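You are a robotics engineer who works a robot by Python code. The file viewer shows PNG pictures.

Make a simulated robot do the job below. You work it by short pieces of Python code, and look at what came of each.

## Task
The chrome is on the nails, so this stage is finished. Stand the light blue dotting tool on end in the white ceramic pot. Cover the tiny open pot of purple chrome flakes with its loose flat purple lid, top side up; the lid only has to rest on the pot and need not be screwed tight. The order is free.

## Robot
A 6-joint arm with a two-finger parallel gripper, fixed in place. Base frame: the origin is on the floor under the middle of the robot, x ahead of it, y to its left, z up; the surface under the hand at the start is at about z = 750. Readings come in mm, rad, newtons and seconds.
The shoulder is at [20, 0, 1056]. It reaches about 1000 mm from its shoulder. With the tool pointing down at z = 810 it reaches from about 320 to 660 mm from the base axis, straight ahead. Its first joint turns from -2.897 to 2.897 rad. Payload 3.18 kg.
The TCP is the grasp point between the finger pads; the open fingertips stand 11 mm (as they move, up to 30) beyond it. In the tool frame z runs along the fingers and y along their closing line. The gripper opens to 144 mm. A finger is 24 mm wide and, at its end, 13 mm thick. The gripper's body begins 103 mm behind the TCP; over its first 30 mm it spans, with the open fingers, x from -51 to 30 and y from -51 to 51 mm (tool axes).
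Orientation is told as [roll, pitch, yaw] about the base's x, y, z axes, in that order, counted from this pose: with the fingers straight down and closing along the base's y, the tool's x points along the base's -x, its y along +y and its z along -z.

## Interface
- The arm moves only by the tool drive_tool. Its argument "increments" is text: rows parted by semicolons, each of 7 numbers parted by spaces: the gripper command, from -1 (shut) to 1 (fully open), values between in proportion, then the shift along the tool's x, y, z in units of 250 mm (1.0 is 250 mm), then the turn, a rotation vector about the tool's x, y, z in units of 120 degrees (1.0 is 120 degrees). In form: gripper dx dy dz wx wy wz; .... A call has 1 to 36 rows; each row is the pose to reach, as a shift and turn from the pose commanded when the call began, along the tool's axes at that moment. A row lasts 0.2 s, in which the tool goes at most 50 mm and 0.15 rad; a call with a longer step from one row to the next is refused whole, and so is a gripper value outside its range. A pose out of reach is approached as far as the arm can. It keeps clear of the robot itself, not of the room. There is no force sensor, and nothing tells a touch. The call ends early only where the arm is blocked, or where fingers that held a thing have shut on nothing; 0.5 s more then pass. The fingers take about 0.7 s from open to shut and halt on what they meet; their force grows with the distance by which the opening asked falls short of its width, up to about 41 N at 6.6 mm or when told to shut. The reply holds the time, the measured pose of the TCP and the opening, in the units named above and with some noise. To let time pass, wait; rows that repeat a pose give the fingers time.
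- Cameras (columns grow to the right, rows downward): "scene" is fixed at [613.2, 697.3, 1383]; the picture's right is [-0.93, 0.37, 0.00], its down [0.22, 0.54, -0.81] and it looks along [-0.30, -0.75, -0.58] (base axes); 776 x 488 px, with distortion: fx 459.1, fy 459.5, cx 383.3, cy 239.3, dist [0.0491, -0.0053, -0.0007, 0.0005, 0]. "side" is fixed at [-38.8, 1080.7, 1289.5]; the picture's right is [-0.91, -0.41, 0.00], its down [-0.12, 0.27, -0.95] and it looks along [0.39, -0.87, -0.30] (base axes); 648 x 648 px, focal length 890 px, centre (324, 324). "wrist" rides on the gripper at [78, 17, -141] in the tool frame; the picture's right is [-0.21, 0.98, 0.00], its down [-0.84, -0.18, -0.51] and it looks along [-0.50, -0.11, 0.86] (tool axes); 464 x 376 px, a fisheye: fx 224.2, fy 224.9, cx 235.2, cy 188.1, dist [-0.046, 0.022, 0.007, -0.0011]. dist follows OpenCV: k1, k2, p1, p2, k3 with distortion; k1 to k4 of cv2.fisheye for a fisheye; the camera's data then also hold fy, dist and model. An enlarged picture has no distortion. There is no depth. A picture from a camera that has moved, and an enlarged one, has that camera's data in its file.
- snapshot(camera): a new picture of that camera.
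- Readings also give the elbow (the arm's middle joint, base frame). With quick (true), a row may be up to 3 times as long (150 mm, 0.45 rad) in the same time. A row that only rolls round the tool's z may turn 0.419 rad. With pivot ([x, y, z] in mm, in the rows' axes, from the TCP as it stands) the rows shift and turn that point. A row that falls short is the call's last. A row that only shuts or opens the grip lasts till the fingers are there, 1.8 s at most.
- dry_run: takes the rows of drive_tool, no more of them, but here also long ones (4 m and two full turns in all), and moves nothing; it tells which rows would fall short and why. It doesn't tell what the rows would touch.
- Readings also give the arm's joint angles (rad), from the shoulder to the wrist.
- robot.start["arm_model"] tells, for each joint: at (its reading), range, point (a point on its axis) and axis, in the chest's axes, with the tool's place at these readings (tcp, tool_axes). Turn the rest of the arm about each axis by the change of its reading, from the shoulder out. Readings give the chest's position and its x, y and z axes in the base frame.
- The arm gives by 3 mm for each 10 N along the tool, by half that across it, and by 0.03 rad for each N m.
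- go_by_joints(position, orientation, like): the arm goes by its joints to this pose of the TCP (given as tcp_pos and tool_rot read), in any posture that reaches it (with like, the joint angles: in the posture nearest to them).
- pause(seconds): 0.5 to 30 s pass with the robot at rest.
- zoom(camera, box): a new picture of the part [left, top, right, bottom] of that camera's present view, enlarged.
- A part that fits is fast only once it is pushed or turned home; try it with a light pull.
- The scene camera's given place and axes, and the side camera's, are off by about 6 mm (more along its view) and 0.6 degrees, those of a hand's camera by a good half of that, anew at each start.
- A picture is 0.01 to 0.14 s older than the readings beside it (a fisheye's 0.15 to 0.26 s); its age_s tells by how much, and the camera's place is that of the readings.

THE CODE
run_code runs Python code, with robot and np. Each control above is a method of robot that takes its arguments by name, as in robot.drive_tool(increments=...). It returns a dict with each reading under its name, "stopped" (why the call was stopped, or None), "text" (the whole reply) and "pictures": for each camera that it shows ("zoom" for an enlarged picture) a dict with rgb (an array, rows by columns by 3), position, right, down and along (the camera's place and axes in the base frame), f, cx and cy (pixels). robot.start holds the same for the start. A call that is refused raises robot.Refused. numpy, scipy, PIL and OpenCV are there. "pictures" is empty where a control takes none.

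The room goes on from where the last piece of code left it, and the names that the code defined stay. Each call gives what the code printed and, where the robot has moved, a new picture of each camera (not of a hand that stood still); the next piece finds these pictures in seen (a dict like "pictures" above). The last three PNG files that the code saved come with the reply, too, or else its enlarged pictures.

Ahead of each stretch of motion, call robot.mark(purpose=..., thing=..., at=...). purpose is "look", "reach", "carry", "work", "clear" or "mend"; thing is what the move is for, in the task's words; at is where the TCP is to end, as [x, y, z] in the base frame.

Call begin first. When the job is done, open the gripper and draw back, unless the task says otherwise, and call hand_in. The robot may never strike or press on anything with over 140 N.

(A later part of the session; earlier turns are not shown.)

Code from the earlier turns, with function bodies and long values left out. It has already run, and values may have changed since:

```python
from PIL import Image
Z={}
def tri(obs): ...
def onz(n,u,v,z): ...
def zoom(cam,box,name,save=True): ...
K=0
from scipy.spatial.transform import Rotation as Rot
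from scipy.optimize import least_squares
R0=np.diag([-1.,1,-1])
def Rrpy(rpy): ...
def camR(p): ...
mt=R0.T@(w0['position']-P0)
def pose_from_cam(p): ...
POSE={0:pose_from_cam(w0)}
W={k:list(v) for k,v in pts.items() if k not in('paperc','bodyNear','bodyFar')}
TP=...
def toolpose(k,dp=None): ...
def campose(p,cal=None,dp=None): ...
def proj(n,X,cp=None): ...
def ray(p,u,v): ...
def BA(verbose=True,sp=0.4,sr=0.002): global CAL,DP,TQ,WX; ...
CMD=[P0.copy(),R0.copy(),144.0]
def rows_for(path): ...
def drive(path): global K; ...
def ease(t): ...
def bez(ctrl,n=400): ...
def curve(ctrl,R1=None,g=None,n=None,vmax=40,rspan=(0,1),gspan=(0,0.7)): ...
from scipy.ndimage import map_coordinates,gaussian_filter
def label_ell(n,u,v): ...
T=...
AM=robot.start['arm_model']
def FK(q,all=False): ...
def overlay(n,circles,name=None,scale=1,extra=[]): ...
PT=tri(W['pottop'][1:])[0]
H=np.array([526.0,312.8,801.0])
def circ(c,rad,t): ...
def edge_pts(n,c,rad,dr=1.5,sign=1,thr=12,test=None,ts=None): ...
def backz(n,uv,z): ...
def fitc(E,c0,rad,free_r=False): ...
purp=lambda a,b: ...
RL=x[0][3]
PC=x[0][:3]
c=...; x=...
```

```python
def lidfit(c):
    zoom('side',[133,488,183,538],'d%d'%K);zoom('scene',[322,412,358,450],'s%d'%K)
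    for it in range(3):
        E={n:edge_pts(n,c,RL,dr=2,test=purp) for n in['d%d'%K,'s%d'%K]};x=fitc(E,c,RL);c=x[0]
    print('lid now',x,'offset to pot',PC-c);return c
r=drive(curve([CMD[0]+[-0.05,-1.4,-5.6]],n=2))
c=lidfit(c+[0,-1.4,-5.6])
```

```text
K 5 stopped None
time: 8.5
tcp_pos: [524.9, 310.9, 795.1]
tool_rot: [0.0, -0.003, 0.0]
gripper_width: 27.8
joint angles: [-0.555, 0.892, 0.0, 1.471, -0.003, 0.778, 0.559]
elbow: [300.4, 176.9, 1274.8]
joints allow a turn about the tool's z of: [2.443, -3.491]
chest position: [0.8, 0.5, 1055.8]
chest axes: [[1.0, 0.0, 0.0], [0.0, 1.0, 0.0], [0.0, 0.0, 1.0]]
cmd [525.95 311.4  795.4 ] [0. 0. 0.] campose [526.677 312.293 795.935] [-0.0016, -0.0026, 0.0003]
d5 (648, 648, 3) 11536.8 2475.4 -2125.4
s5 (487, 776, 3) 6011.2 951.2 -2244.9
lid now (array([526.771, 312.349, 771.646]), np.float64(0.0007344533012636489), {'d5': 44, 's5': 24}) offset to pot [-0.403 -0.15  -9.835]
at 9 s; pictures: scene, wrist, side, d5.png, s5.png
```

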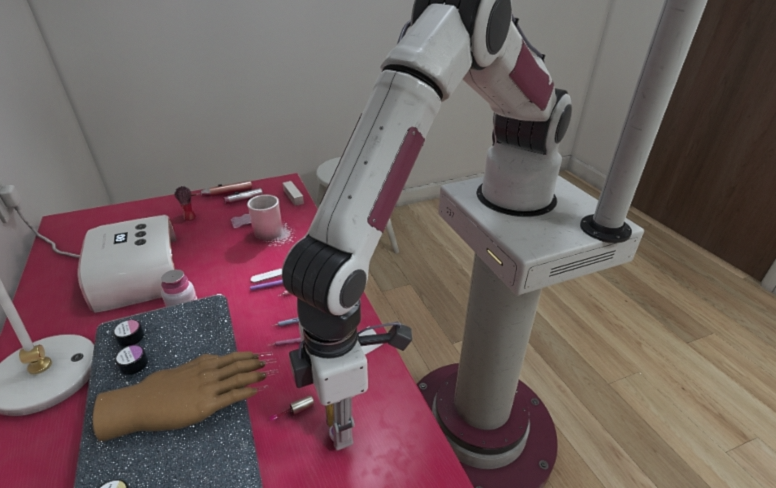

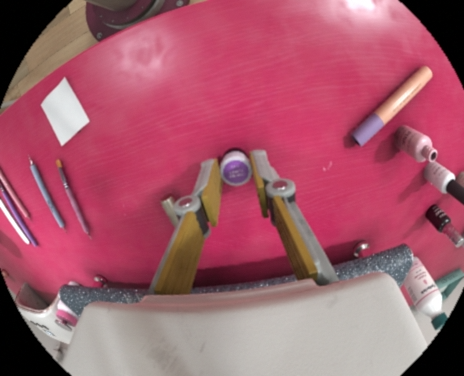

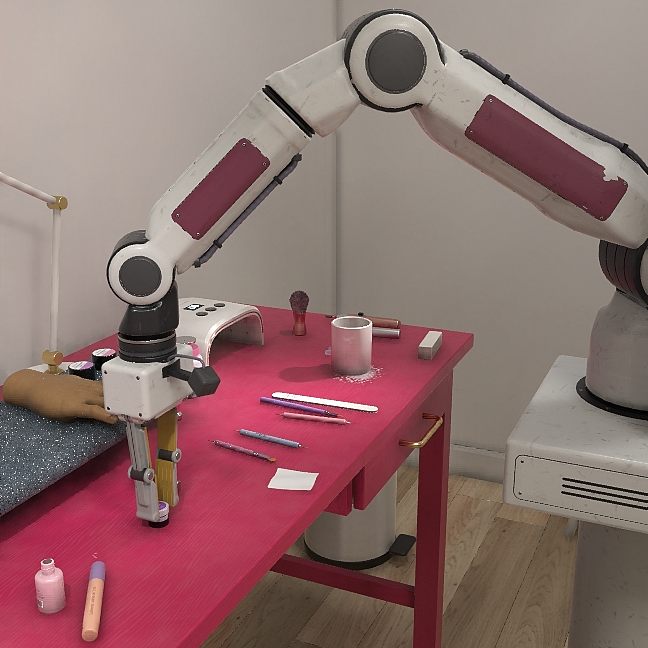

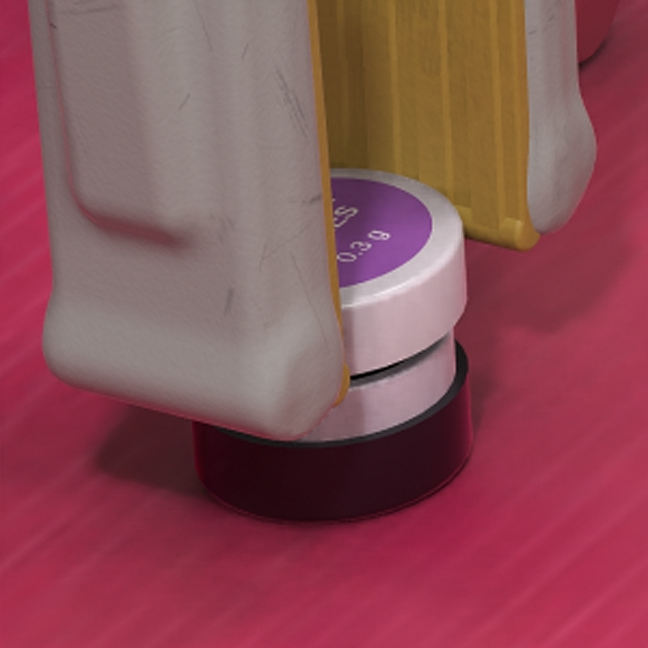

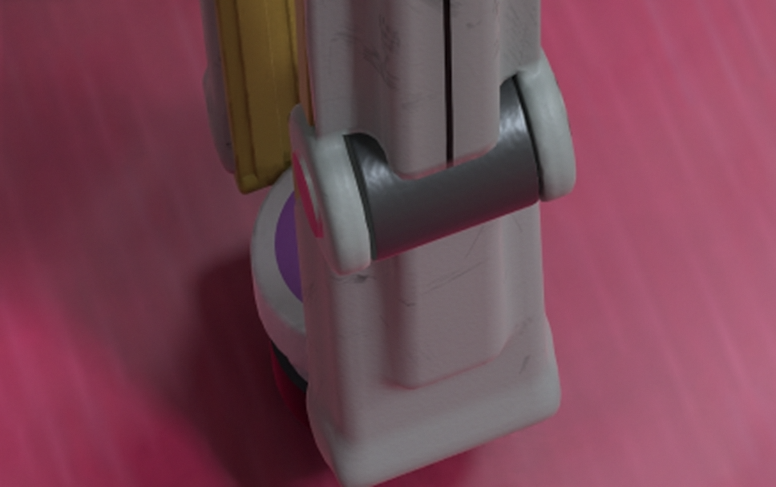

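```python
c0=CMD[0].copy()
r=drive([(c0+[-0.35,-0.12,-1.8],CMD[1],21.5),(c0+[-0.35,-0.12,-4.8],CMD[1],21.5),(c0+[-0.35,-0.12,-6.8],CMD[1],21.5)])
c=lidfit(c+[-.3,0,-6.8])
```

```text
K 6 stopped None
time: 9.4
tcp_pos: [524.9, 311.5, 790.2]
tool_rot: [0.0, -0.002, 0.0]
gripper_width: 27.8
joint angles: [-0.555, 0.897, 0.0, 1.477, -0.003, 0.768, 0.559]
elbow: [301.2, 175.2, 1274.7]
joints allow a turn about the tool's z of: [2.443, -3.491]
chest position: [0.7, 0.4, 1055.8]
chest axes: [[1.0, 0.0, 0.0001], [0.0, 1.0, 0.0001], [-0.0001, -0.0001, 1.0]]
cmd [525.6  311.28 788.6 ] [0. 0. 0.] campose [525.418 311.572 790.336] [-0.0001, -0.003, -0.0001]
d6 (648, 648, 3) 11536.8 2475.4 -2125.4
s6 (487, 776, 3) 6011.2 951.2 -2244.9
lid now (array([525.79 , 311.965, 766.782]), np.float64(0.0010255962354648318), {'d6': 43, 's6': 24}) offset to pot [ 0.578  0.234 -4.971]
at 9 s; pictures: scene, wrist, side, d6.png, s6.png
```

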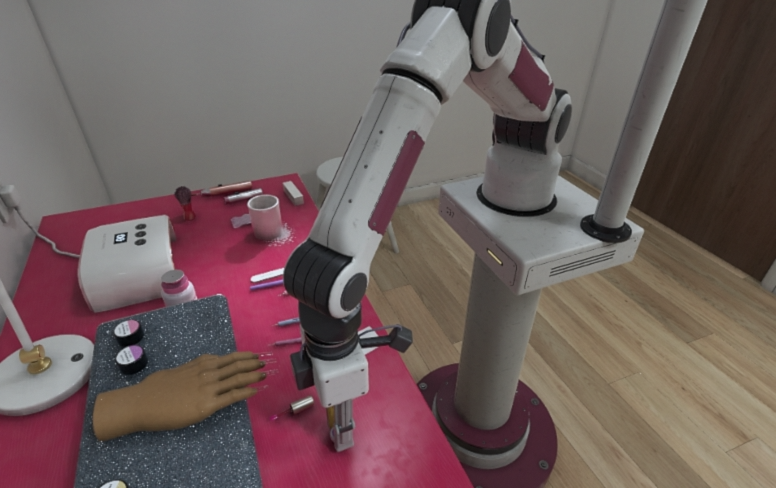

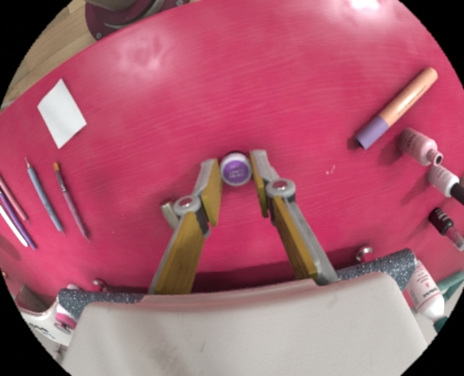

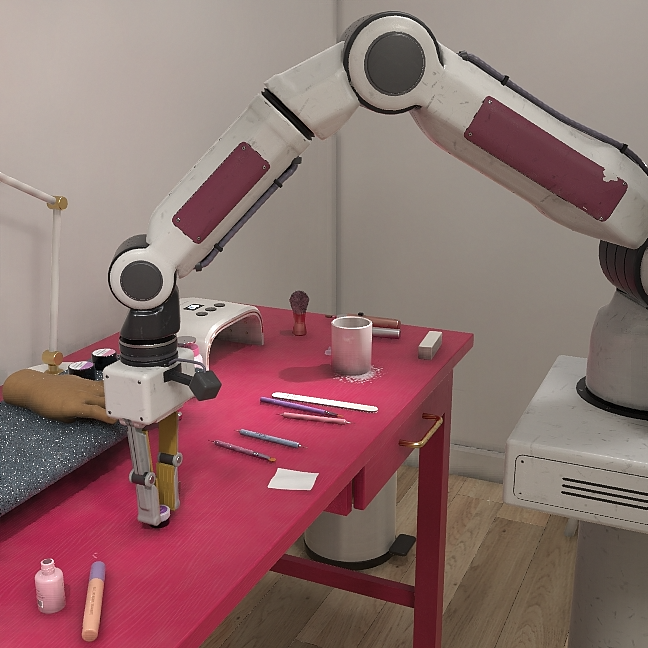

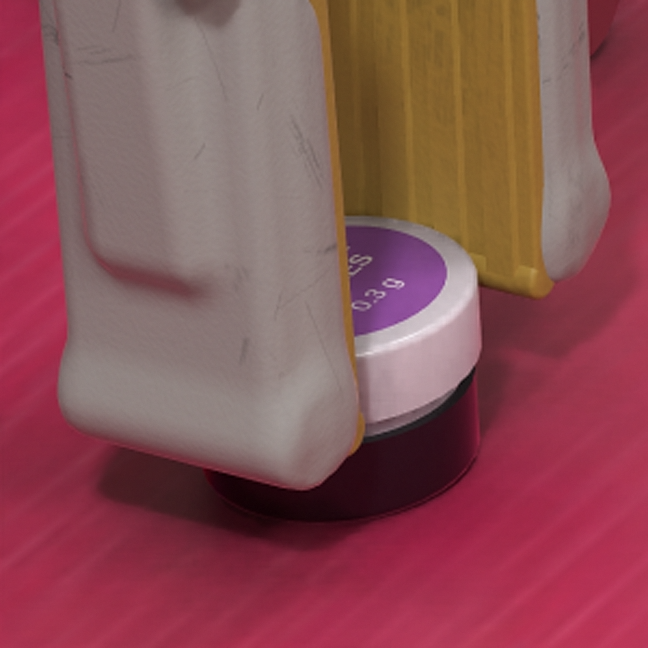

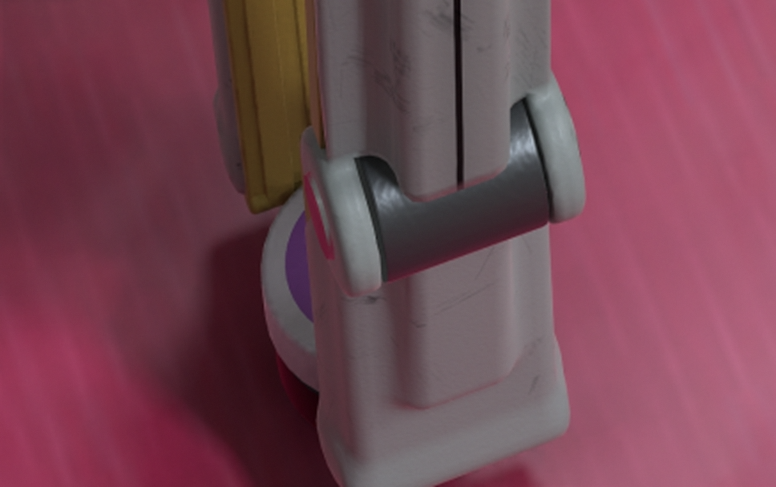

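```python
M=WX['mugtop']
for it in range(2):
    x=fitc({n:edge_pts(n,M,31.0,dr=2.5,sign=1) for n in['d_mug','s_mug']},M,31,True);M=x[0][:3];print('mug inner',x)
RM=x[0][3]
overlay('d_mug',[(M,RM,(0,255,0)),(M,RM+3.3,(0,255,255)),([M[0],M[1],749],RM+3.3,(255,255,0))])
zoom('scene',[180,280,300,400],'s_rest')
zoom('wrist',[10,140,130,300],'w_rest')
Z['side0']=dict(robot.start['pictures']['side'],cam='side',k=0)
Image.fromarray(Z['side0']['rgb']).crop((90,330,250,490)).resize((800,800),Image.BICUBIC).save('side0_crop.png')
```

```text
mug inner (array([ 522.167, -264.424,  832.098,   30.824]), np.float64(0.0771610175724291), {'d_mug': 89, 's_mug': 120})
mug inner (array([ 522.16 , -264.443,  832.084,   30.827]), np.float64(0.08425304798383593), {'d_mug': 85, 's_mug': 120})
s_rest (487, 776, 3) 1878.3 969.5 -165.3
w_rest (464, 464, 3) 185.4 397.4 66.2
at 9 s; pictures: s_rest.png, w_rest.png, side0_crop.png
```

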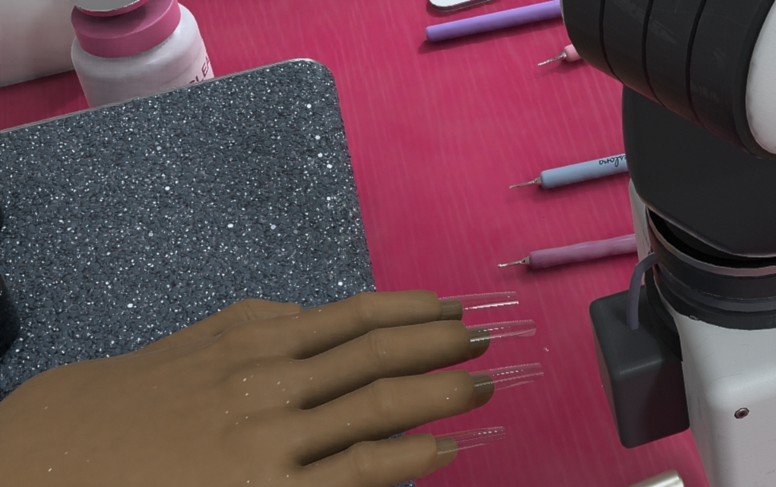

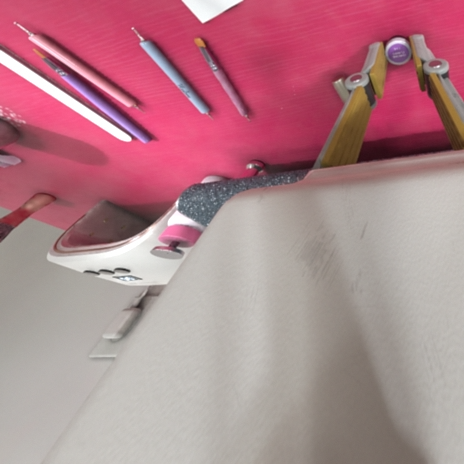

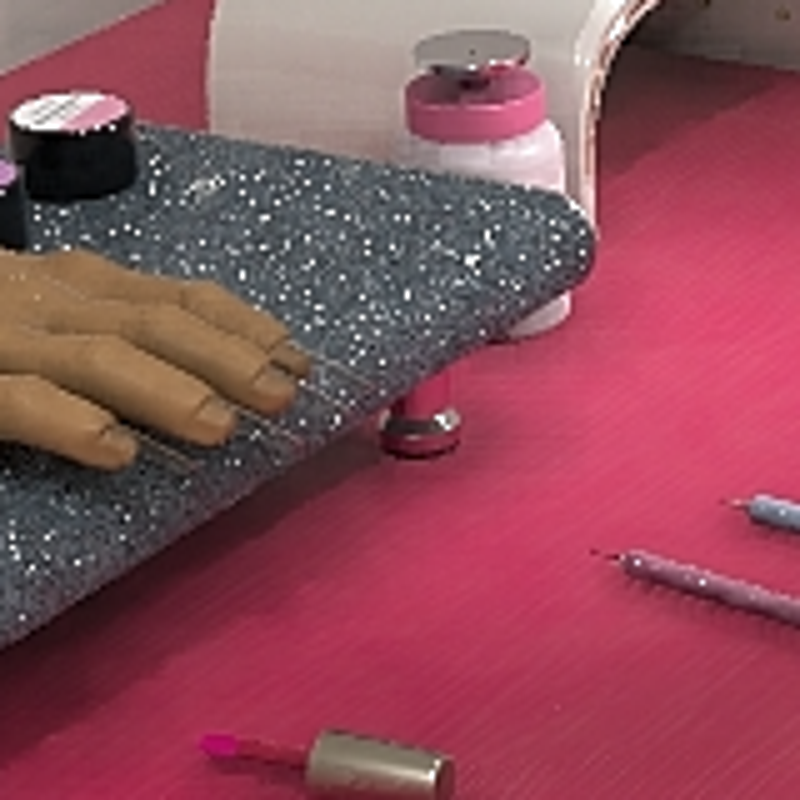

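```python
print('finger3',tri([('s_rest',492,388),('side0',90+232/5,330+425/5)]))
print('finger1',tri([('s_rest',462,308),('side0',90+310/5,330+362/5)]))
print('nail3',tri([('s_rest',543,372),('side0',90+300/5,330+445/5)]))
print('rest corner',tri([('s_rest',328,68),('side0',90+590/5,330+220/5)]))
print('buffer',tri([('s_mug',632,106),('side0',432,348)]))
lo=np.array([a[0] for a in AM['range']]);hi=np.array([a[1] for a in AM['range']])
def IK(P,R,q0):
    def f(q):
        p,r_=FK(q);return np.r_[p-P,300*Rot.from_matrix(r_@R.T).as_rotvec(),q[2]]
    s=least_squares(f,q0);return s.x,np.abs(s.fun).max()
A,B=WX['tipNear'].copy(),WX['tipFar'].copy();u=(B-A)/np.linalg.norm(B-A);yaw=np.arctan2(u[1],u[0]);print(A,B,np.linalg.norm(B-A),np.degrees(yaw))
def Ryp(yaw,th): return Rot.from_euler('ZY',[yaw,-th]).as_matrix()@R0
q=np.array(r['joint angles'])
for th in[0,-5,-10,-15]:
    Rg=Ryp(yaw,np.radians(th));Pg=A+u*106-Rg[:,2]*25;print('grasp',th,IK(Pg,Rg,q))
for az in[-27,-40,-50]:
  for th in[65,72,80,90]:
    Rm=Ryp(np.radians(az),np.radians(th));tip=np.array([M[0],M[1],757.]);Pm=tip-Rm@[106,0,25]
    qq,e=IK(Pm,Rm,np.array([.45,.4,0,2.3,0.2,-.8,0]));print(az,th,Pm,qq,round(e,2),'ok' if np.all(qq>=lo-1e-6)&np.all(qq<=hi+1e-6) else 'LIMIT','cam',Pm+Rm@mt,'wrist',FK(qq,True)[2][5])
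Image.open('d_mug_o.png').save('d_mug_o2.png')
```

```text
finger3 (array([606.1, 236.8, 843.1]), [0.6, 0.6])
finger1 (array([609.5, 198.3, 844.8]), [0.9, 0.9])
nail3 (array([588. , 233.6, 839.6]), [0.7, 0.7])
rest corner (array([640.5,  12.1, 815. ]), [0.7, 0.7])
buffer (array([ 409.4, -365.6,  770.2]), [0.4, 0.4])
[452.041  62.321 753.017] [576.94   51.506 752.429] 125.36746666056278 -4.948870617585482
grasp 0 (array([-0.098,  0.82 ,  0.   ,  1.706,  0.   ,  0.615,  0.184]), np.float64(1.1368683772161603e-13))
grasp -5 (array([-0.09 ,  0.866,  0.   ,  1.602,  0.022,  0.76 ,  0.159]), np.float64(3.410605131648481e-13))
grasp -10 (array([-0.082,  0.919,  0.   ,  1.492,  0.037,  0.903,  0.143]), np.float64(7.886402409246469e-13))
grasp -15 (array([-0.075,  0.979, -0.   ,  1.374,  0.048,  1.048,  0.132]), np.float64(1.1368683772161603e-13))
-27 65 [ 541.886 -274.494  863.634] [ 0.496  0.77  -0.     2.346 -0.025 -1.109  0.001] 0.0 ok cam [ 406.123 -186.576  852.259] wrist [ 327.06  -165.099  976.054]
-27 72 [ 530.16  -268.519  865.537] [ 0.498  0.851 -0.     2.398 -0.025 -1.364 -0.003] 0.0 ok cam [ 396.7   -181.775  834.641] wrist [ 304.727 -153.72   947.739]
-27 80 [ 516.623 -261.622  865.731] [ 0.5    0.968  0.     2.426 -0.028 -1.648 -0.007] 0.0 ok cam [ 388.367 -177.529  813.105] wrist [ 283.191 -142.747  911.925]
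-27 90 [ 499.885 -253.093  863.   ] [ 0.502  1.134 -0.     2.41  -0.033 -1.973 -0.013] 0.0 ok cam [ 381.834 -174.201  784.7  ] wrist [ 262.85  -132.383  863.003]
-40 65 [ 539.12  -278.674  863.634] [ 0.356  0.774 -0.     2.322  0.349 -1.091 -0.017] 0.0 ok cam [ 426.613 -162.469  852.259] wrist [ 354.407 -123.758  976.054]
-40 72 [ 529.038 -270.215  865.537] [ 0.331  0.851  0.     2.37   0.359 -1.331  0.03 ] 0.0 ok cam [ 418.512 -155.672  834.641] wrist [ 335.208 -107.646  947.74 ]
-40 80 [ 517.4   -260.449  865.731] [ 0.303  0.964  0.     2.395  0.389 -1.597  0.083] 0.0 ok cam [ 411.348 -149.66   813.105] wrist [316.693 -92.108 911.926]
-40 90 [ 503.009 -248.373  863.   ] [ 0.273  1.123  0.     2.377  0.451 -1.896  0.153] 0.0 ok cam [ 405.731 -144.947  784.7  ] wrist [299.206 -77.433 863.006]
-50 65 [ 536.391 -281.403  863.634] [ 0.263  0.783 -0.     2.268  0.637 -1.06  -0.06 ] 0.0 ok cam [ 445.772 -147.427  852.259] wrist [381.384 -96.765 976.053]
-50 72 [ 527.932 -271.321  865.537] [ 0.223  0.855  0.     2.308  0.646 -1.274  0.014] 0.0 ok cam [ 438.974 -139.326  834.641] wrist [365.275 -77.564 947.74 ]
-50 80 [ 518.166 -259.683  865.731] [ 0.179  0.959  0.     2.325  0.683 -1.506  0.091] 0.0 ok cam [ 432.963 -132.161  813.105] wrist [349.74  -59.047 911.926]
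-50 90 [ 506.09  -245.292  863.   ] [ 0.133  1.107 -0.     2.302  0.758 -1.767  0.183] 0.0 ok cam [ 428.25  -126.545  784.7  ] wrist [335.068 -41.558 863.007]
at 9 s; pictures: d_mug_o2.png
```

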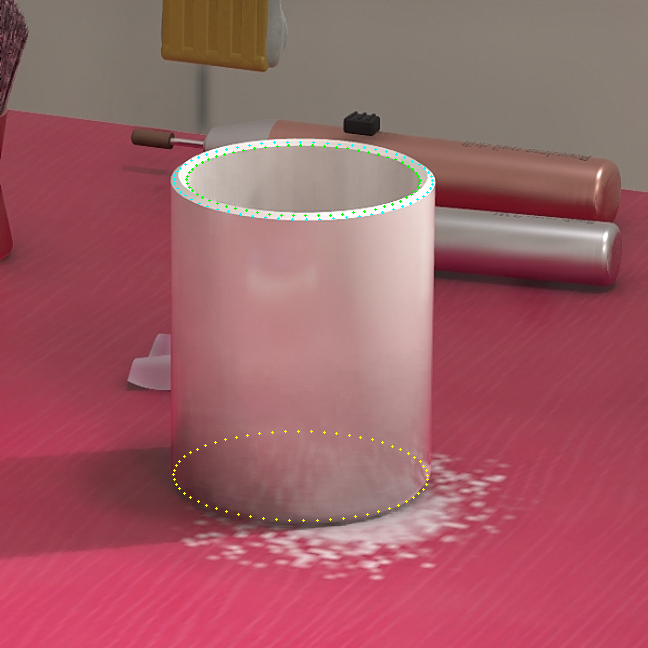

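```python
def on_toolx(n,uu,vv,x):
    P,R=toolpose(2);o,d=ray(Z[n],uu,vv);o=R.T@(o-P);d=R.T@d;return o+d*(x-o[0])/d[0]
print('knuckle 46',on_toolx('d2',298,94,13.2),'knuckle 28',on_toolx('d3',341,55,13.2))
print('tip 46',tri([('d2',549,347),('w2',95.5,211)]),on_toolx('d2',549,347,12),on_toolx('d3',513,386,12),on_toolx('s2',257,178,-12),on_toolx('s3',279,219,-12))
robot.mark(purpose='clear',thing='flat purple lid',at=(CMD[0]+[0,0,35]).tolist())
r=drive([(CMD[0].copy(),CMD[1],42)])
c=lidfit(c)
zoom('wrist',[195,125,275,205],'w7')
```

```text
knuckle 46 [ 13.2    37.328 -30.41 ] knuckle 28 [ 13.2    27.454 -30.333]
tip 46 (array([398.4, 206.8, 750.5]), [0.4, 0.4]) [ 12.    -23.933  31.093] [ 12.    -14.763  31.375] [-12.    -23.148  30.49 ] [-12.    -12.931  29.727]
K 7 stopped None
time: 10.1
tcp_pos: [524.3, 312.2, 787.6]
tool_rot: [0.0, -0.002, 0.0]
gripper_width: 42.3
joint angles: [-0.555, 0.901, 0.0, 1.475, -0.003, 0.764, 0.559]
elbow: [299.5, 172.8, 1269.8]
joints allow a turn about the tool's z of: [2.443, -3.491]
chest position: [0.8, 0.5, 1055.8]
chest axes: [[1.0, 0.0, 0.0], [0.0, 1.0, 0.0], [0.0, 0.0, 1.0]]
cmd [525.6  311.28 788.6 ] [0. 0. 0.] campose [525.294 312.244 789.082] [-0.0011, -0.0021, -0.0]
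d7 (648, 648, 3) 11536.8 2475.4 -2125.4
s7 (487, 776, 3) 6011.2 951.2 -2244.9
lid now (array([525.795, 311.995, 766.846]), np.float64(0.0005655865979372621), {'d7': 71, 's7': 39}) offset to pot [ 0.573  0.204 -5.035]
w7 (464, 464, 3) 1246.2 233.3 366.9
at 10 s; pictures: scene, wrist, side, d7.png, s7.png, w7.png
```

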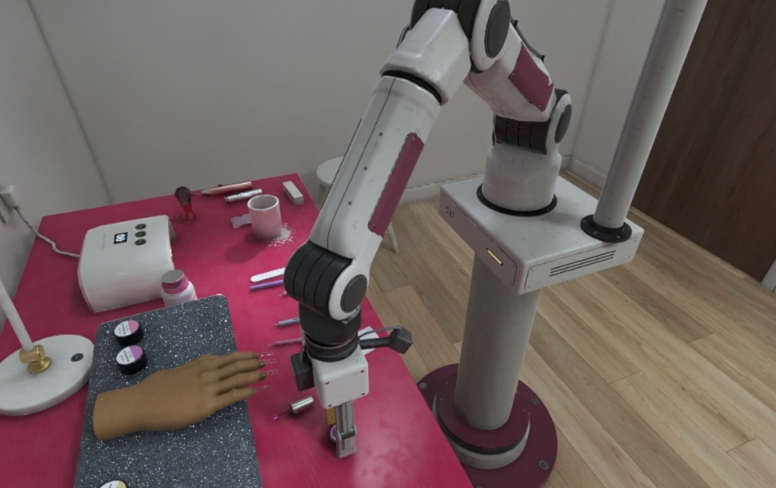

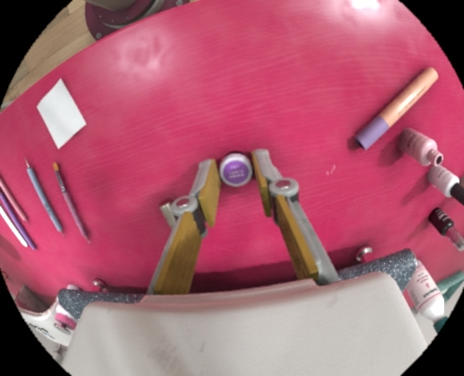

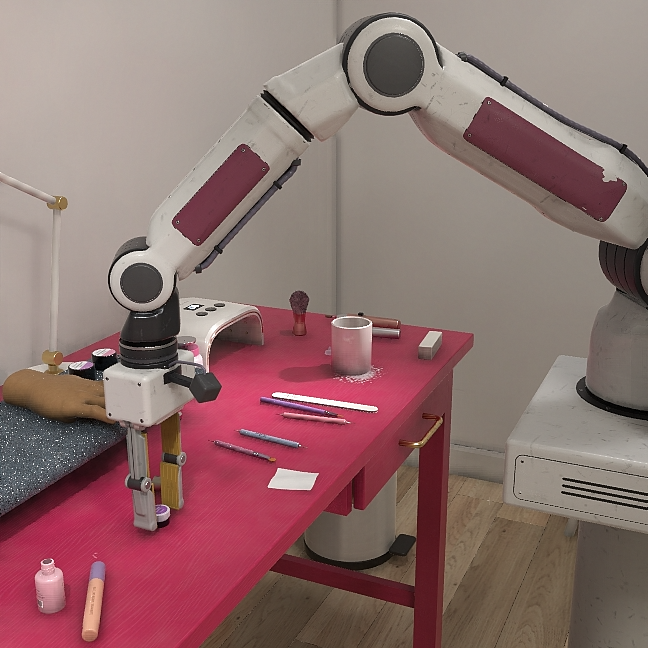

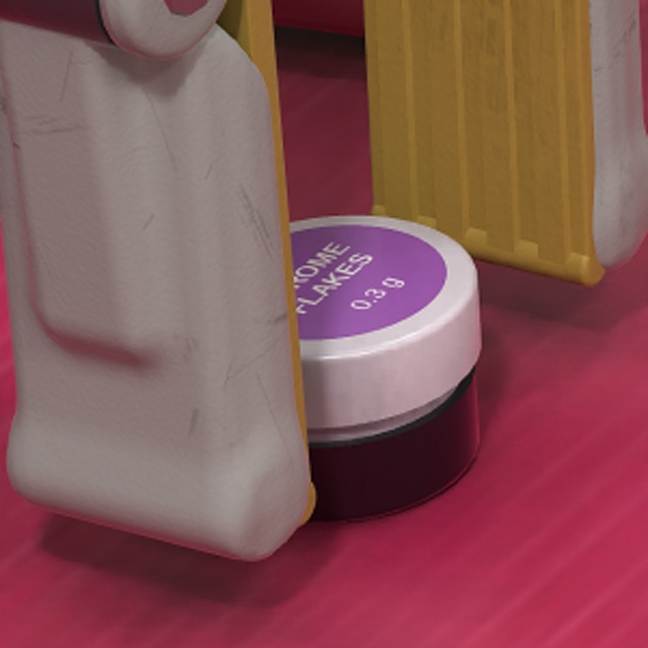

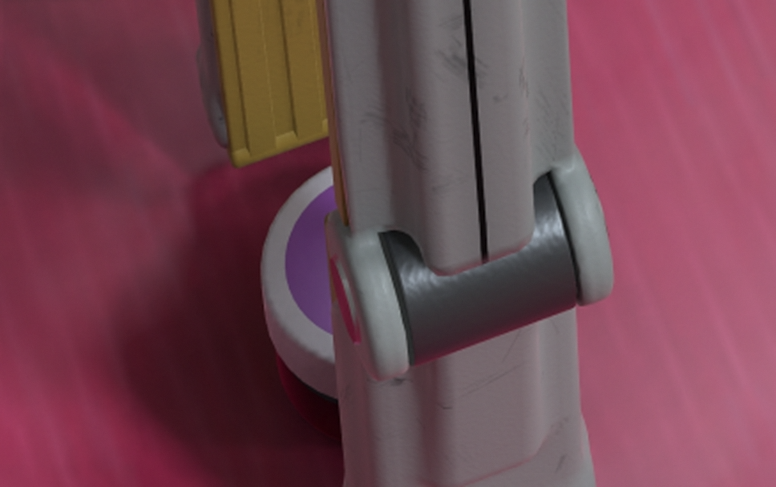

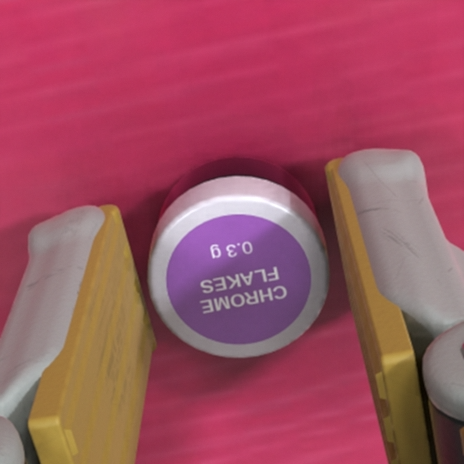

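```python
r=drive(curve([CMD[0]+[0,0,35]],n=2))
Rg=Ryp(yaw,0);G=A+u*105;Hh=np.array([G[0],G[1]+0.3,803.0])
robot.mark(purpose='reach',thing='light blue dotting tool',at=[float(G[0]),float(G[1]),780.0])
path=curve([[520,230,850],[548,60,860],Hh],R1=Rg,g=28,gspan=(0.2,0.8))
for p in path: print(p[0],round(p[2]))
r=drive(path)
zoom('wrist',[175,50,300,200],'w9')
zoom('side',[215,395,310,460],'d9')
zoom('scene',[265,285,345,345],'s9')
```

```text
K 8 stopped None
time: 11.0
tcp_pos: [524.2, 312.1, 823.4]
tool_rot: [0.0, -0.002, 0.0]
gripper_width: 42.3
joint angles: [-0.555, 0.843, 0.0, 1.473, -0.003, 0.824, 0.559]
elbow: [293.0, 169.9, 1287.2]
joints allow a turn about the tool's z of: [2.443, -3.491]
chest position: [0.8, 0.5, 1055.8]
chest axes: [[1.0, 0.0, 0.0], [0.0, 1.0, 0.0], [0.0, 0.0, 1.0]]
cmd [525.6  311.28 823.6 ] [0. 0. 0.] campose [525.885 311.249 823.569] [-0.0026, -0.0029, -0.0011]
[525.285 305.908 825.282] 42
[524.873 290.044 829.634] 42
[525.344 264.703 835.145] 40
[527.305 231.84  840.296] 38
[530.851 194.165 843.807] 36
[535.711 154.867 844.587] 34
[541.394 117.419 841.661] 32
[547.272  85.547 834.135] 30
[552.483  63.559 821.714] 28
[555.73   54.727 808.43 ] 28
[556.648  53.563 803.   ] 28
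K 9 stopped None
time: 13.6
tcp_pos: [554.6, 54.9, 804.3]
tool_rot: [0.002, -0.006, -0.084]
gripper_width: 27.8
joint angles: [-0.099, 0.77, 0.0, 1.716, 0.002, 0.653, 0.182]
elbow: [321.6, 28.6, 1314.0]
joints allow a turn about the tool's z of: [2.793, -3.142]
chest position: [0.8, 0.5, 1055.8]
chest axes: [[1.0, 0.0, 0.0], [0.0, 1.0, 0.0], [0.0, 0.0, 1.0]]
cmd [556.648  53.563 803.   ] [ 0.     0.    -0.086] campose [557.645  54.496 802.99 ] [0.0011, -0.0039, -0.0814]
w9 (464, 464, 3) 579.1 224.2 432.1
d9 (648, 648, 3) 6072.0 743.5 -382.0
s9 (487, 776, 3) 3738.7 1023.6 -370.6
at 14 s; pictures: scene, wrist, side, w9.png, d9.png, s9.png
```

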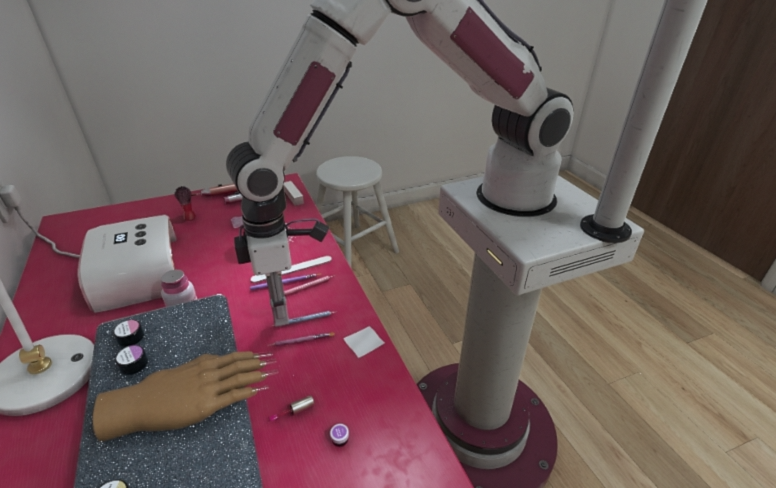

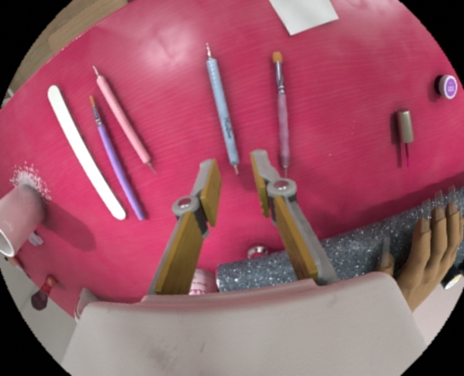

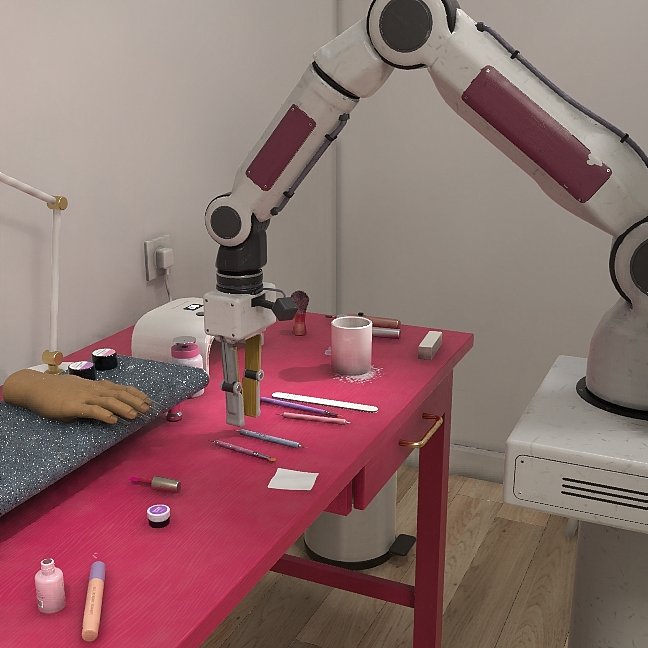

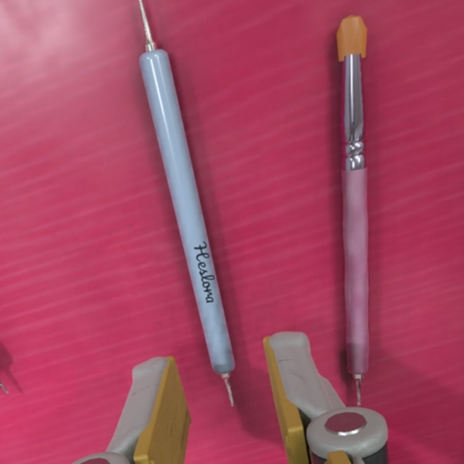

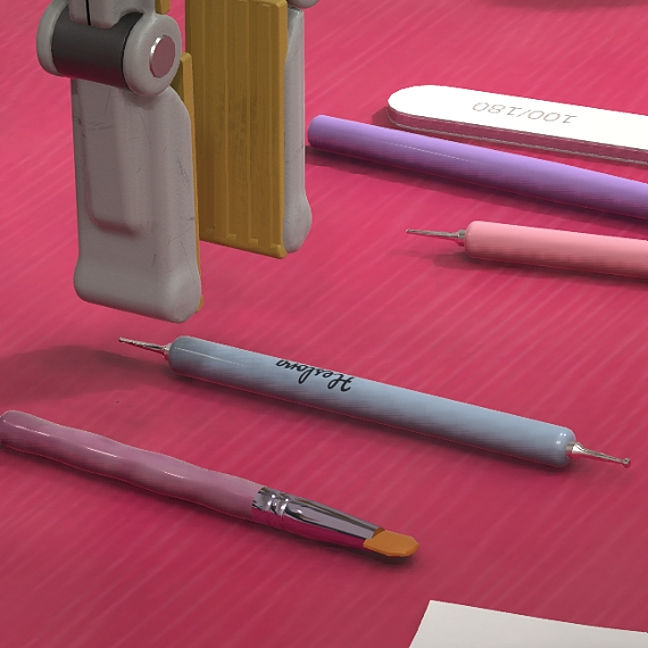

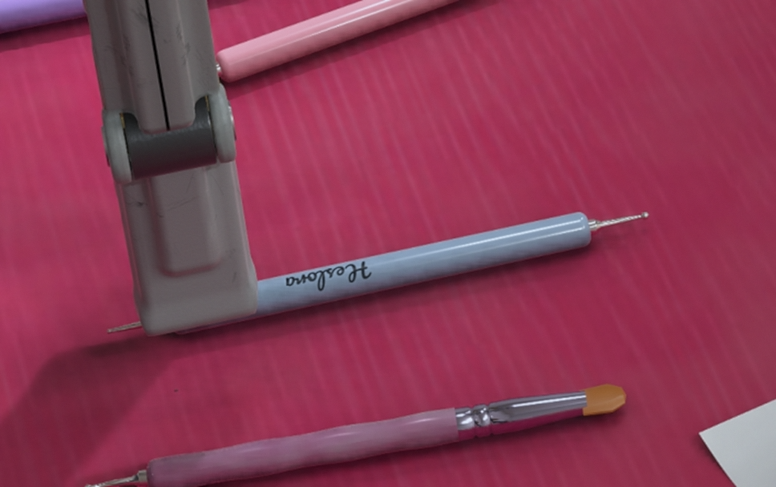

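```python
zoom('wrist',[180,25,250,95],'w9a')
zoom('wrist',[195,125,275,205],'w9b')
zoom('wrist',[255,0,350,70],'w9c')
```

```text
w9a (464, 464, 3) 940.9 342.4 881.2
w9b (464, 464, 3) 1246.2 233.3 366.9
w9c (464, 464, 3) 631.1 -55.2 835.6
at 14 s; pictures: w9a.png, w9b.png, w9c.png
```

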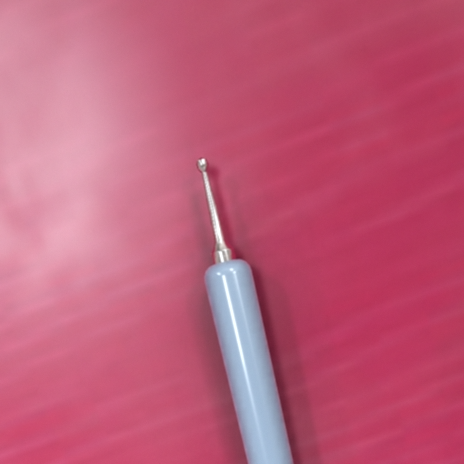

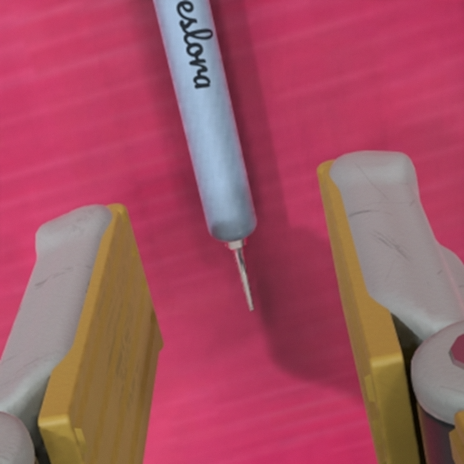

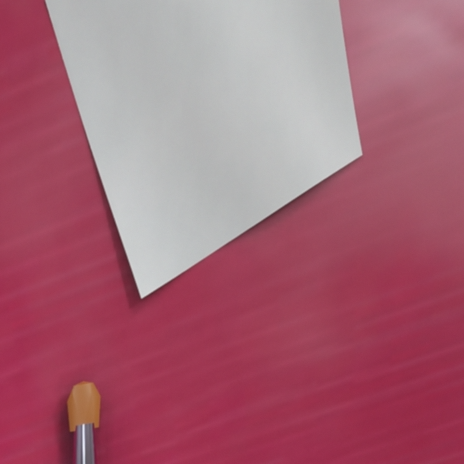

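```python
W['tipNear']+=[('w9a',202,164),('d9',626.5,462),('s9',645.5,215)]
W['tipFar']+=[('w9b',251,307.5),('d9',120.5,340),('s9',109.5,331)]
W['papA'].append(('w9c',141.5,299));W['papD'].append(('w9c',362.5,155))
TP.update({'hy2':(14,.6),'zt2':(30.4,1),'ky2':(28,3),'kz2':(-30.5,2)})
T+=[
(lambda q:[q['hw'],-q['hy2'],q['zt2']],[('w9b',127,204),('d9',281,259)]),
(lambda q:[-q['hw'],-q['hy2'],q['zt2']],[('w9b',163,344)]),
(lambda q:[q['hw'],q['hy2'],q['zt2']],[('w9b',316,163)]),
(lambda q:[q['kx'],q['ky2'],q['kz2']],[('d9',162,58)]),
]
POSE_all=dict(POSE)
for k in[3,4,5,6,7,8]: POSE.pop(k)
BA(sp=1.0,sr=0.004)
P,R=toolpose(9)
A,B=WX['tipNear'].copy(),WX['tipFar'].copy()
print('A,B in tool',R.T@(A-P),R.T@(B-P),'tip centre',P+R@[0,0,TQ['zt2']])
print('dia',np.linalg.norm(onz('w9b',182,120,752.5)-onz('w9b',233,109,752.5)),'body end',onz('w9b',234.5,240,752.5))
```

```text
chi2 98.5236686112256 dof 131
scene [-2.913  1.732  7.132] [0.541 0.391 0.145]
side [ 0.239 -1.073  0.467] [-0.133 -0.223 -0.035]
wrist [-0.807 -0.919  2.125] [ 0.103  0.093 -0.001]
pose 0 [ 0.258  0.231 -0.926] [0.103 0.106 0.132]
pose 1 [ 0.837 -0.279  1.228] [-0.289 -0.362  0.106]
pose 2 [-0.546  0.083 -0.588] [ 0.007  0.001 -0.033]
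pose 9 [-0.696  0.117  0.398] [ 0.193 -0.004 -0.024]
tipNear [452.3  62.2 752.7] [0.6 0.6 0.8]
tipFar [577.2  51.5 752. ] [0.7 0.7 0.9]
lidtop [410.8 230.  755.7] [0.6 0.6 0.8]
pottop [526.7 312.3 761.1] [0.7 0.8 0.9]
mugtop [ 522.7 -264.9  832.2] [1.  1.7 1.2]
papA [461.7 131.  751.1] [0.6 0.6 0.8]
papB [407.  119.1 749. ] [0.6 0.6 0.8]
papC [396.2 169.4 751.2] [0.6 0.6 0.8]
papD [451.  181.2 748.8] [0.6 0.6 0.8]
{'hw': 11.9, 'hy0': 72.5, 'zt0': 10.9, 'zp0': -46.3, 'hyp0': 74.2, 'kx': 13.3, 'ky0': 86.8, 'kz0': -49.9, 'hy1': 23.3, 'zt1': 30.8, 'ky1': 37.6, 'kz1': -30.4, 'hy2': 14.2, 'zt2': 30.0, 'ky2': 28.4, 'kz2': -30.1}
('lidtop', 'w1', array([1.6, 3.1]), array([0.36, 0.69]))
('pottop', 'w_fR0', array([0.1, 1. ]), array([0.06, 0.49]))
('mugtop', 'w_mug', array([0.9, 1.5]), array([0.49, 0.81]))
('T2', 'd_fL0', array([-0.1,  3.8]), array([-0.01,  0.47]))
('T7', 'w_fR0', array([-0.8,  3.7]), array([-0.14,  0.63]))
('T10', 'd1', array([-6. , -3.7]), array([-0.79, -0.49]))
('T11', 'w1', array([-0.5, -3.1]), array([-0.11, -0.64]))
('T11', 's1', array([-4.8, -0.4]), array([-0.98, -0.09]))
('T11', 'd1', array([-3.1, -4. ]), array([-0.41, -0.54]))
('T11', 'w2', array([-0.5, -3.1]), array([-0.11, -0.64]))
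('T16', 'd9', array([-3.5, -1.8]), array([-0.74, -0.39]))
A,B in tool [105.146  -1.236  50.299] [-20.297  -1.702  51.416] tip centre [557.071  54.737 773.374]
dia 8.221921916437791 body end [563.8  52.5 752.5]
at 14 s; pictures: none, as the robot has not moved
```

```python
G=CMD[0]+[0.3,-1.2,-24.3]
robot.mark(purpose='reach',thing='light blue dotting tool',at=G.tolist())
r=drive(curve([G],g=28,n=4))
zoom('wrist',[195,125,275,205],'w10')
zoom('side',[215,400,275,460],'d10')
zoom('scene',[262,300,312,345],'s10')
```

```text
K 10 stopped None
time: 14.8
tcp_pos: [555.9, 52.6, 779.4]
tool_rot: [0.002, -0.004, -0.084]
gripper_width: 27.8
joint angles: [-0.098, 0.813, 0.0, 1.716, 0.002, 0.609, 0.18]
elbow: [329.1, 31.1, 1300.2]
joints allow a turn about the tool's z of: [2.793, -3.142]
chest position: [0.8, 0.5, 1055.8]
chest axes: [[1.0, 0.0, 0.0], [0.0, 1.0, 0.0], [0.0, 0.0, 1.0]]
cmd [556.948  52.363 778.7  ] [ 0.     0.    -0.086] campose [556.558  53.207 780.195] [0.0019, -0.0042, -0.0827]
w10 (464, 464, 3) 1246.2 233.3 366.9
d10 (648, 648, 3) 9614.0 1177.2 -820.8
s10 (487, 776, 3) 4989.4 1431.0 -656.7
at 15 s; pictures: scene, wrist, side, w10.png, d10.png, s10.png
```

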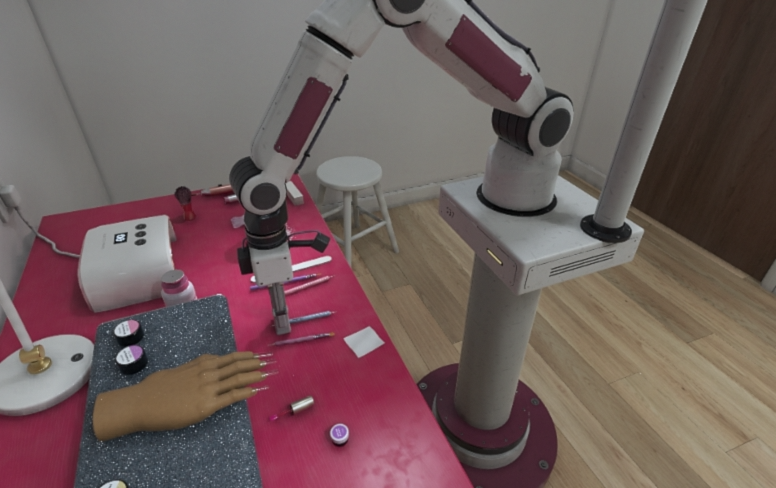

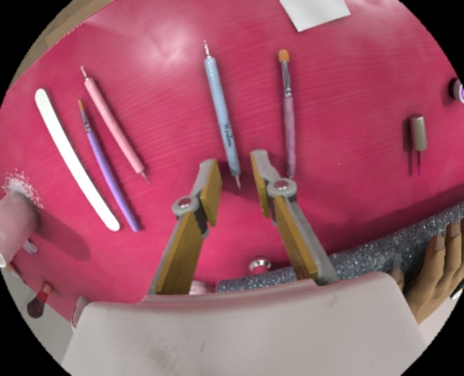

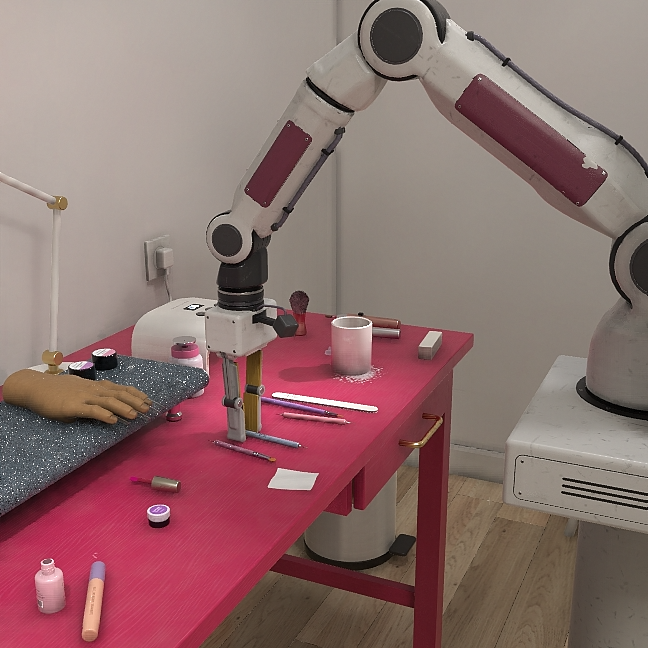

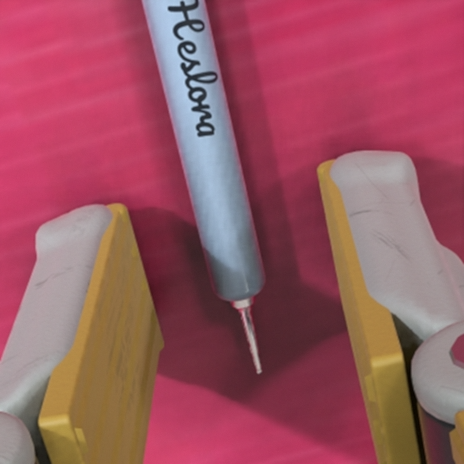

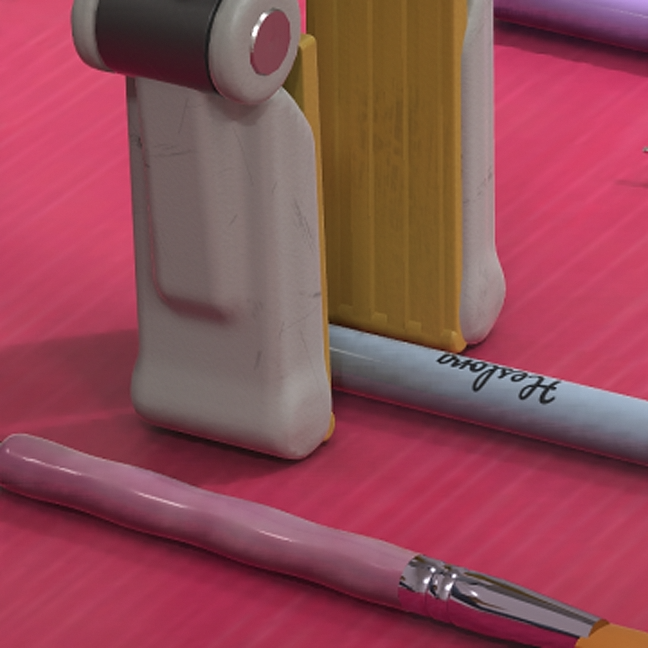

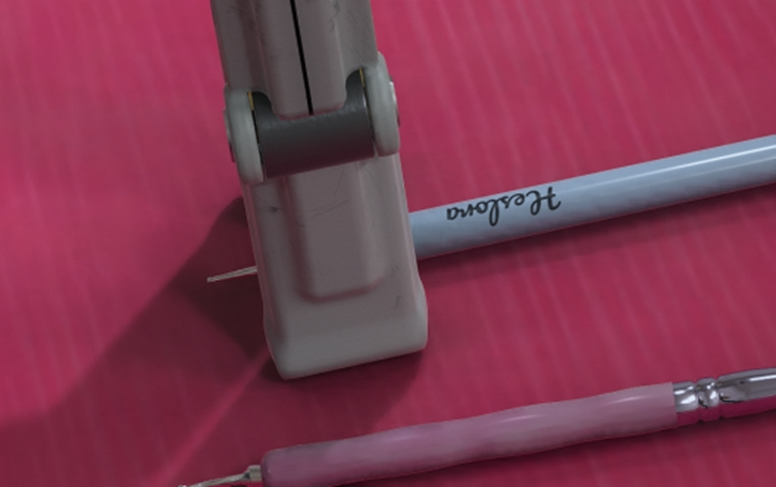

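```python
W['tipFar'].append(('w10',259,370.5))
T[16][1].extend([('d10',462,352),('w10',127,204)]);T[19][1].append(('d10',271,42))
BA(False,sp=1.0,sr=0.004)
P,R=toolpose(10)
A,B=WX['tipNear'].copy(),WX['tipFar'].copy()
print('A,B in tool',R.T@(A-P),R.T@(B-P),'tip centre',P+R@[0,0,TQ['zt2']])
```

```text
chi2 140.30999192955522 dof 139
scene [-3.392  2.063  7.28 ] [0.568 0.42  0.103]
side [ 0.376 -1.377  0.778] [-0.146 -0.234 -0.065]
wrist [-0.805 -0.889  1.961] [0.089 0.097 0.009]
pose 0 [ 0.358  0.222 -1.092] [0.101 0.169 0.135]
pose 1 [ 0.788 -0.296  1.167] [-0.28  -0.348  0.109]
pose 2 [-0.617  0.078 -0.63 ] [ 0.008  0.009 -0.039]
pose 9 [-0.736  0.019  0.377] [ 0.174  0.092 -0.066]
pose 10 [0.032 0.145 0.292] [ 0.017 -0.216  0.022]
tipNear [452.2  62.2 752.8] [0.5 0.6 0.8]
tipFar [577.1  51.3 751.8] [0.6 0.6 0.8]
lidtop [410.7 230.  755.8] [0.6 0.6 0.8]
pottop [526.6 312.3 761.1] [0.6 0.7 0.9]
mugtop [ 522.7 -264.7  832.2] [1.  1.6 1.2]
papA [461.7 131.1 751.1] [0.5 0.5 0.7]
papB [407.  119.1 749.1] [0.5 0.6 0.8]
papC [396.1 169.5 751.3] [0.5 0.5 0.8]
papD [450.9 181.2 748.9] [0.5 0.5 0.8]
{'hw': 12.0, 'hy0': 72.5, 'zt0': 10.8, 'zp0': -46.4, 'hyp0': 74.2, 'kx': 13.3, 'ky0': 86.8, 'kz0': -50.1, 'hy1': 23.3, 'zt1': 30.7, 'ky1': 37.6, 'kz1': -30.5, 'hy2': 14.3, 'zt2': 30.4, 'ky2': 28.3, 'kz2': -29.9}
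A,B in tool [105.017   0.18   26.891] [-20.363  -0.448  28.879] tip centre [556.835  53.409 750.116]
at 15 s; pictures: none, as the robot has not moved
```

```python
G=CMD[0]+[0,0,-1.6]
r=drive([(G,CMD[1],22),(G,CMD[1],0)])
zoom('wrist',[195,125,275,205],'w11')
zoom('wrist',[180,25,250,95],'w11a')
zoom('side',[215,395,310,460],'d11')
```

```text
K 11 stopped None
time: 15.4
tcp_pos: [555.2, 52.4, 778.2]
tool_rot: [0.002, -0.003, -0.084]
gripper_width: 8.6
joint angles: [-0.096, 0.819, 0.0, 1.71, 0.002, 0.611, 0.18]
elbow: [331.2, 29.8, 1297.9]
joints allow a turn about the tool's z of: [2.793, -3.142]
chest position: [0.8, 0.5, 1055.8]
chest axes: [[1.0, 0.0, 0.0], [0.0, 1.0, 0.0], [0.0, 0.0, 1.0]]
cmd [556.948  52.363 777.1  ] [ 0.     0.    -0.086] campose [557.658  51.948 777.919] [0.0005, -0.0016, -0.0839]
w11 (464, 464, 3) 1246.2 233.3 366.9
w11a (464, 464, 3) 940.9 342.4 881.2
d11 (648, 648, 3) 6072.0 743.5 -382.0
at 15 s; pictures: scene, wrist, side, w11.png, w11a.png, d11.png
```

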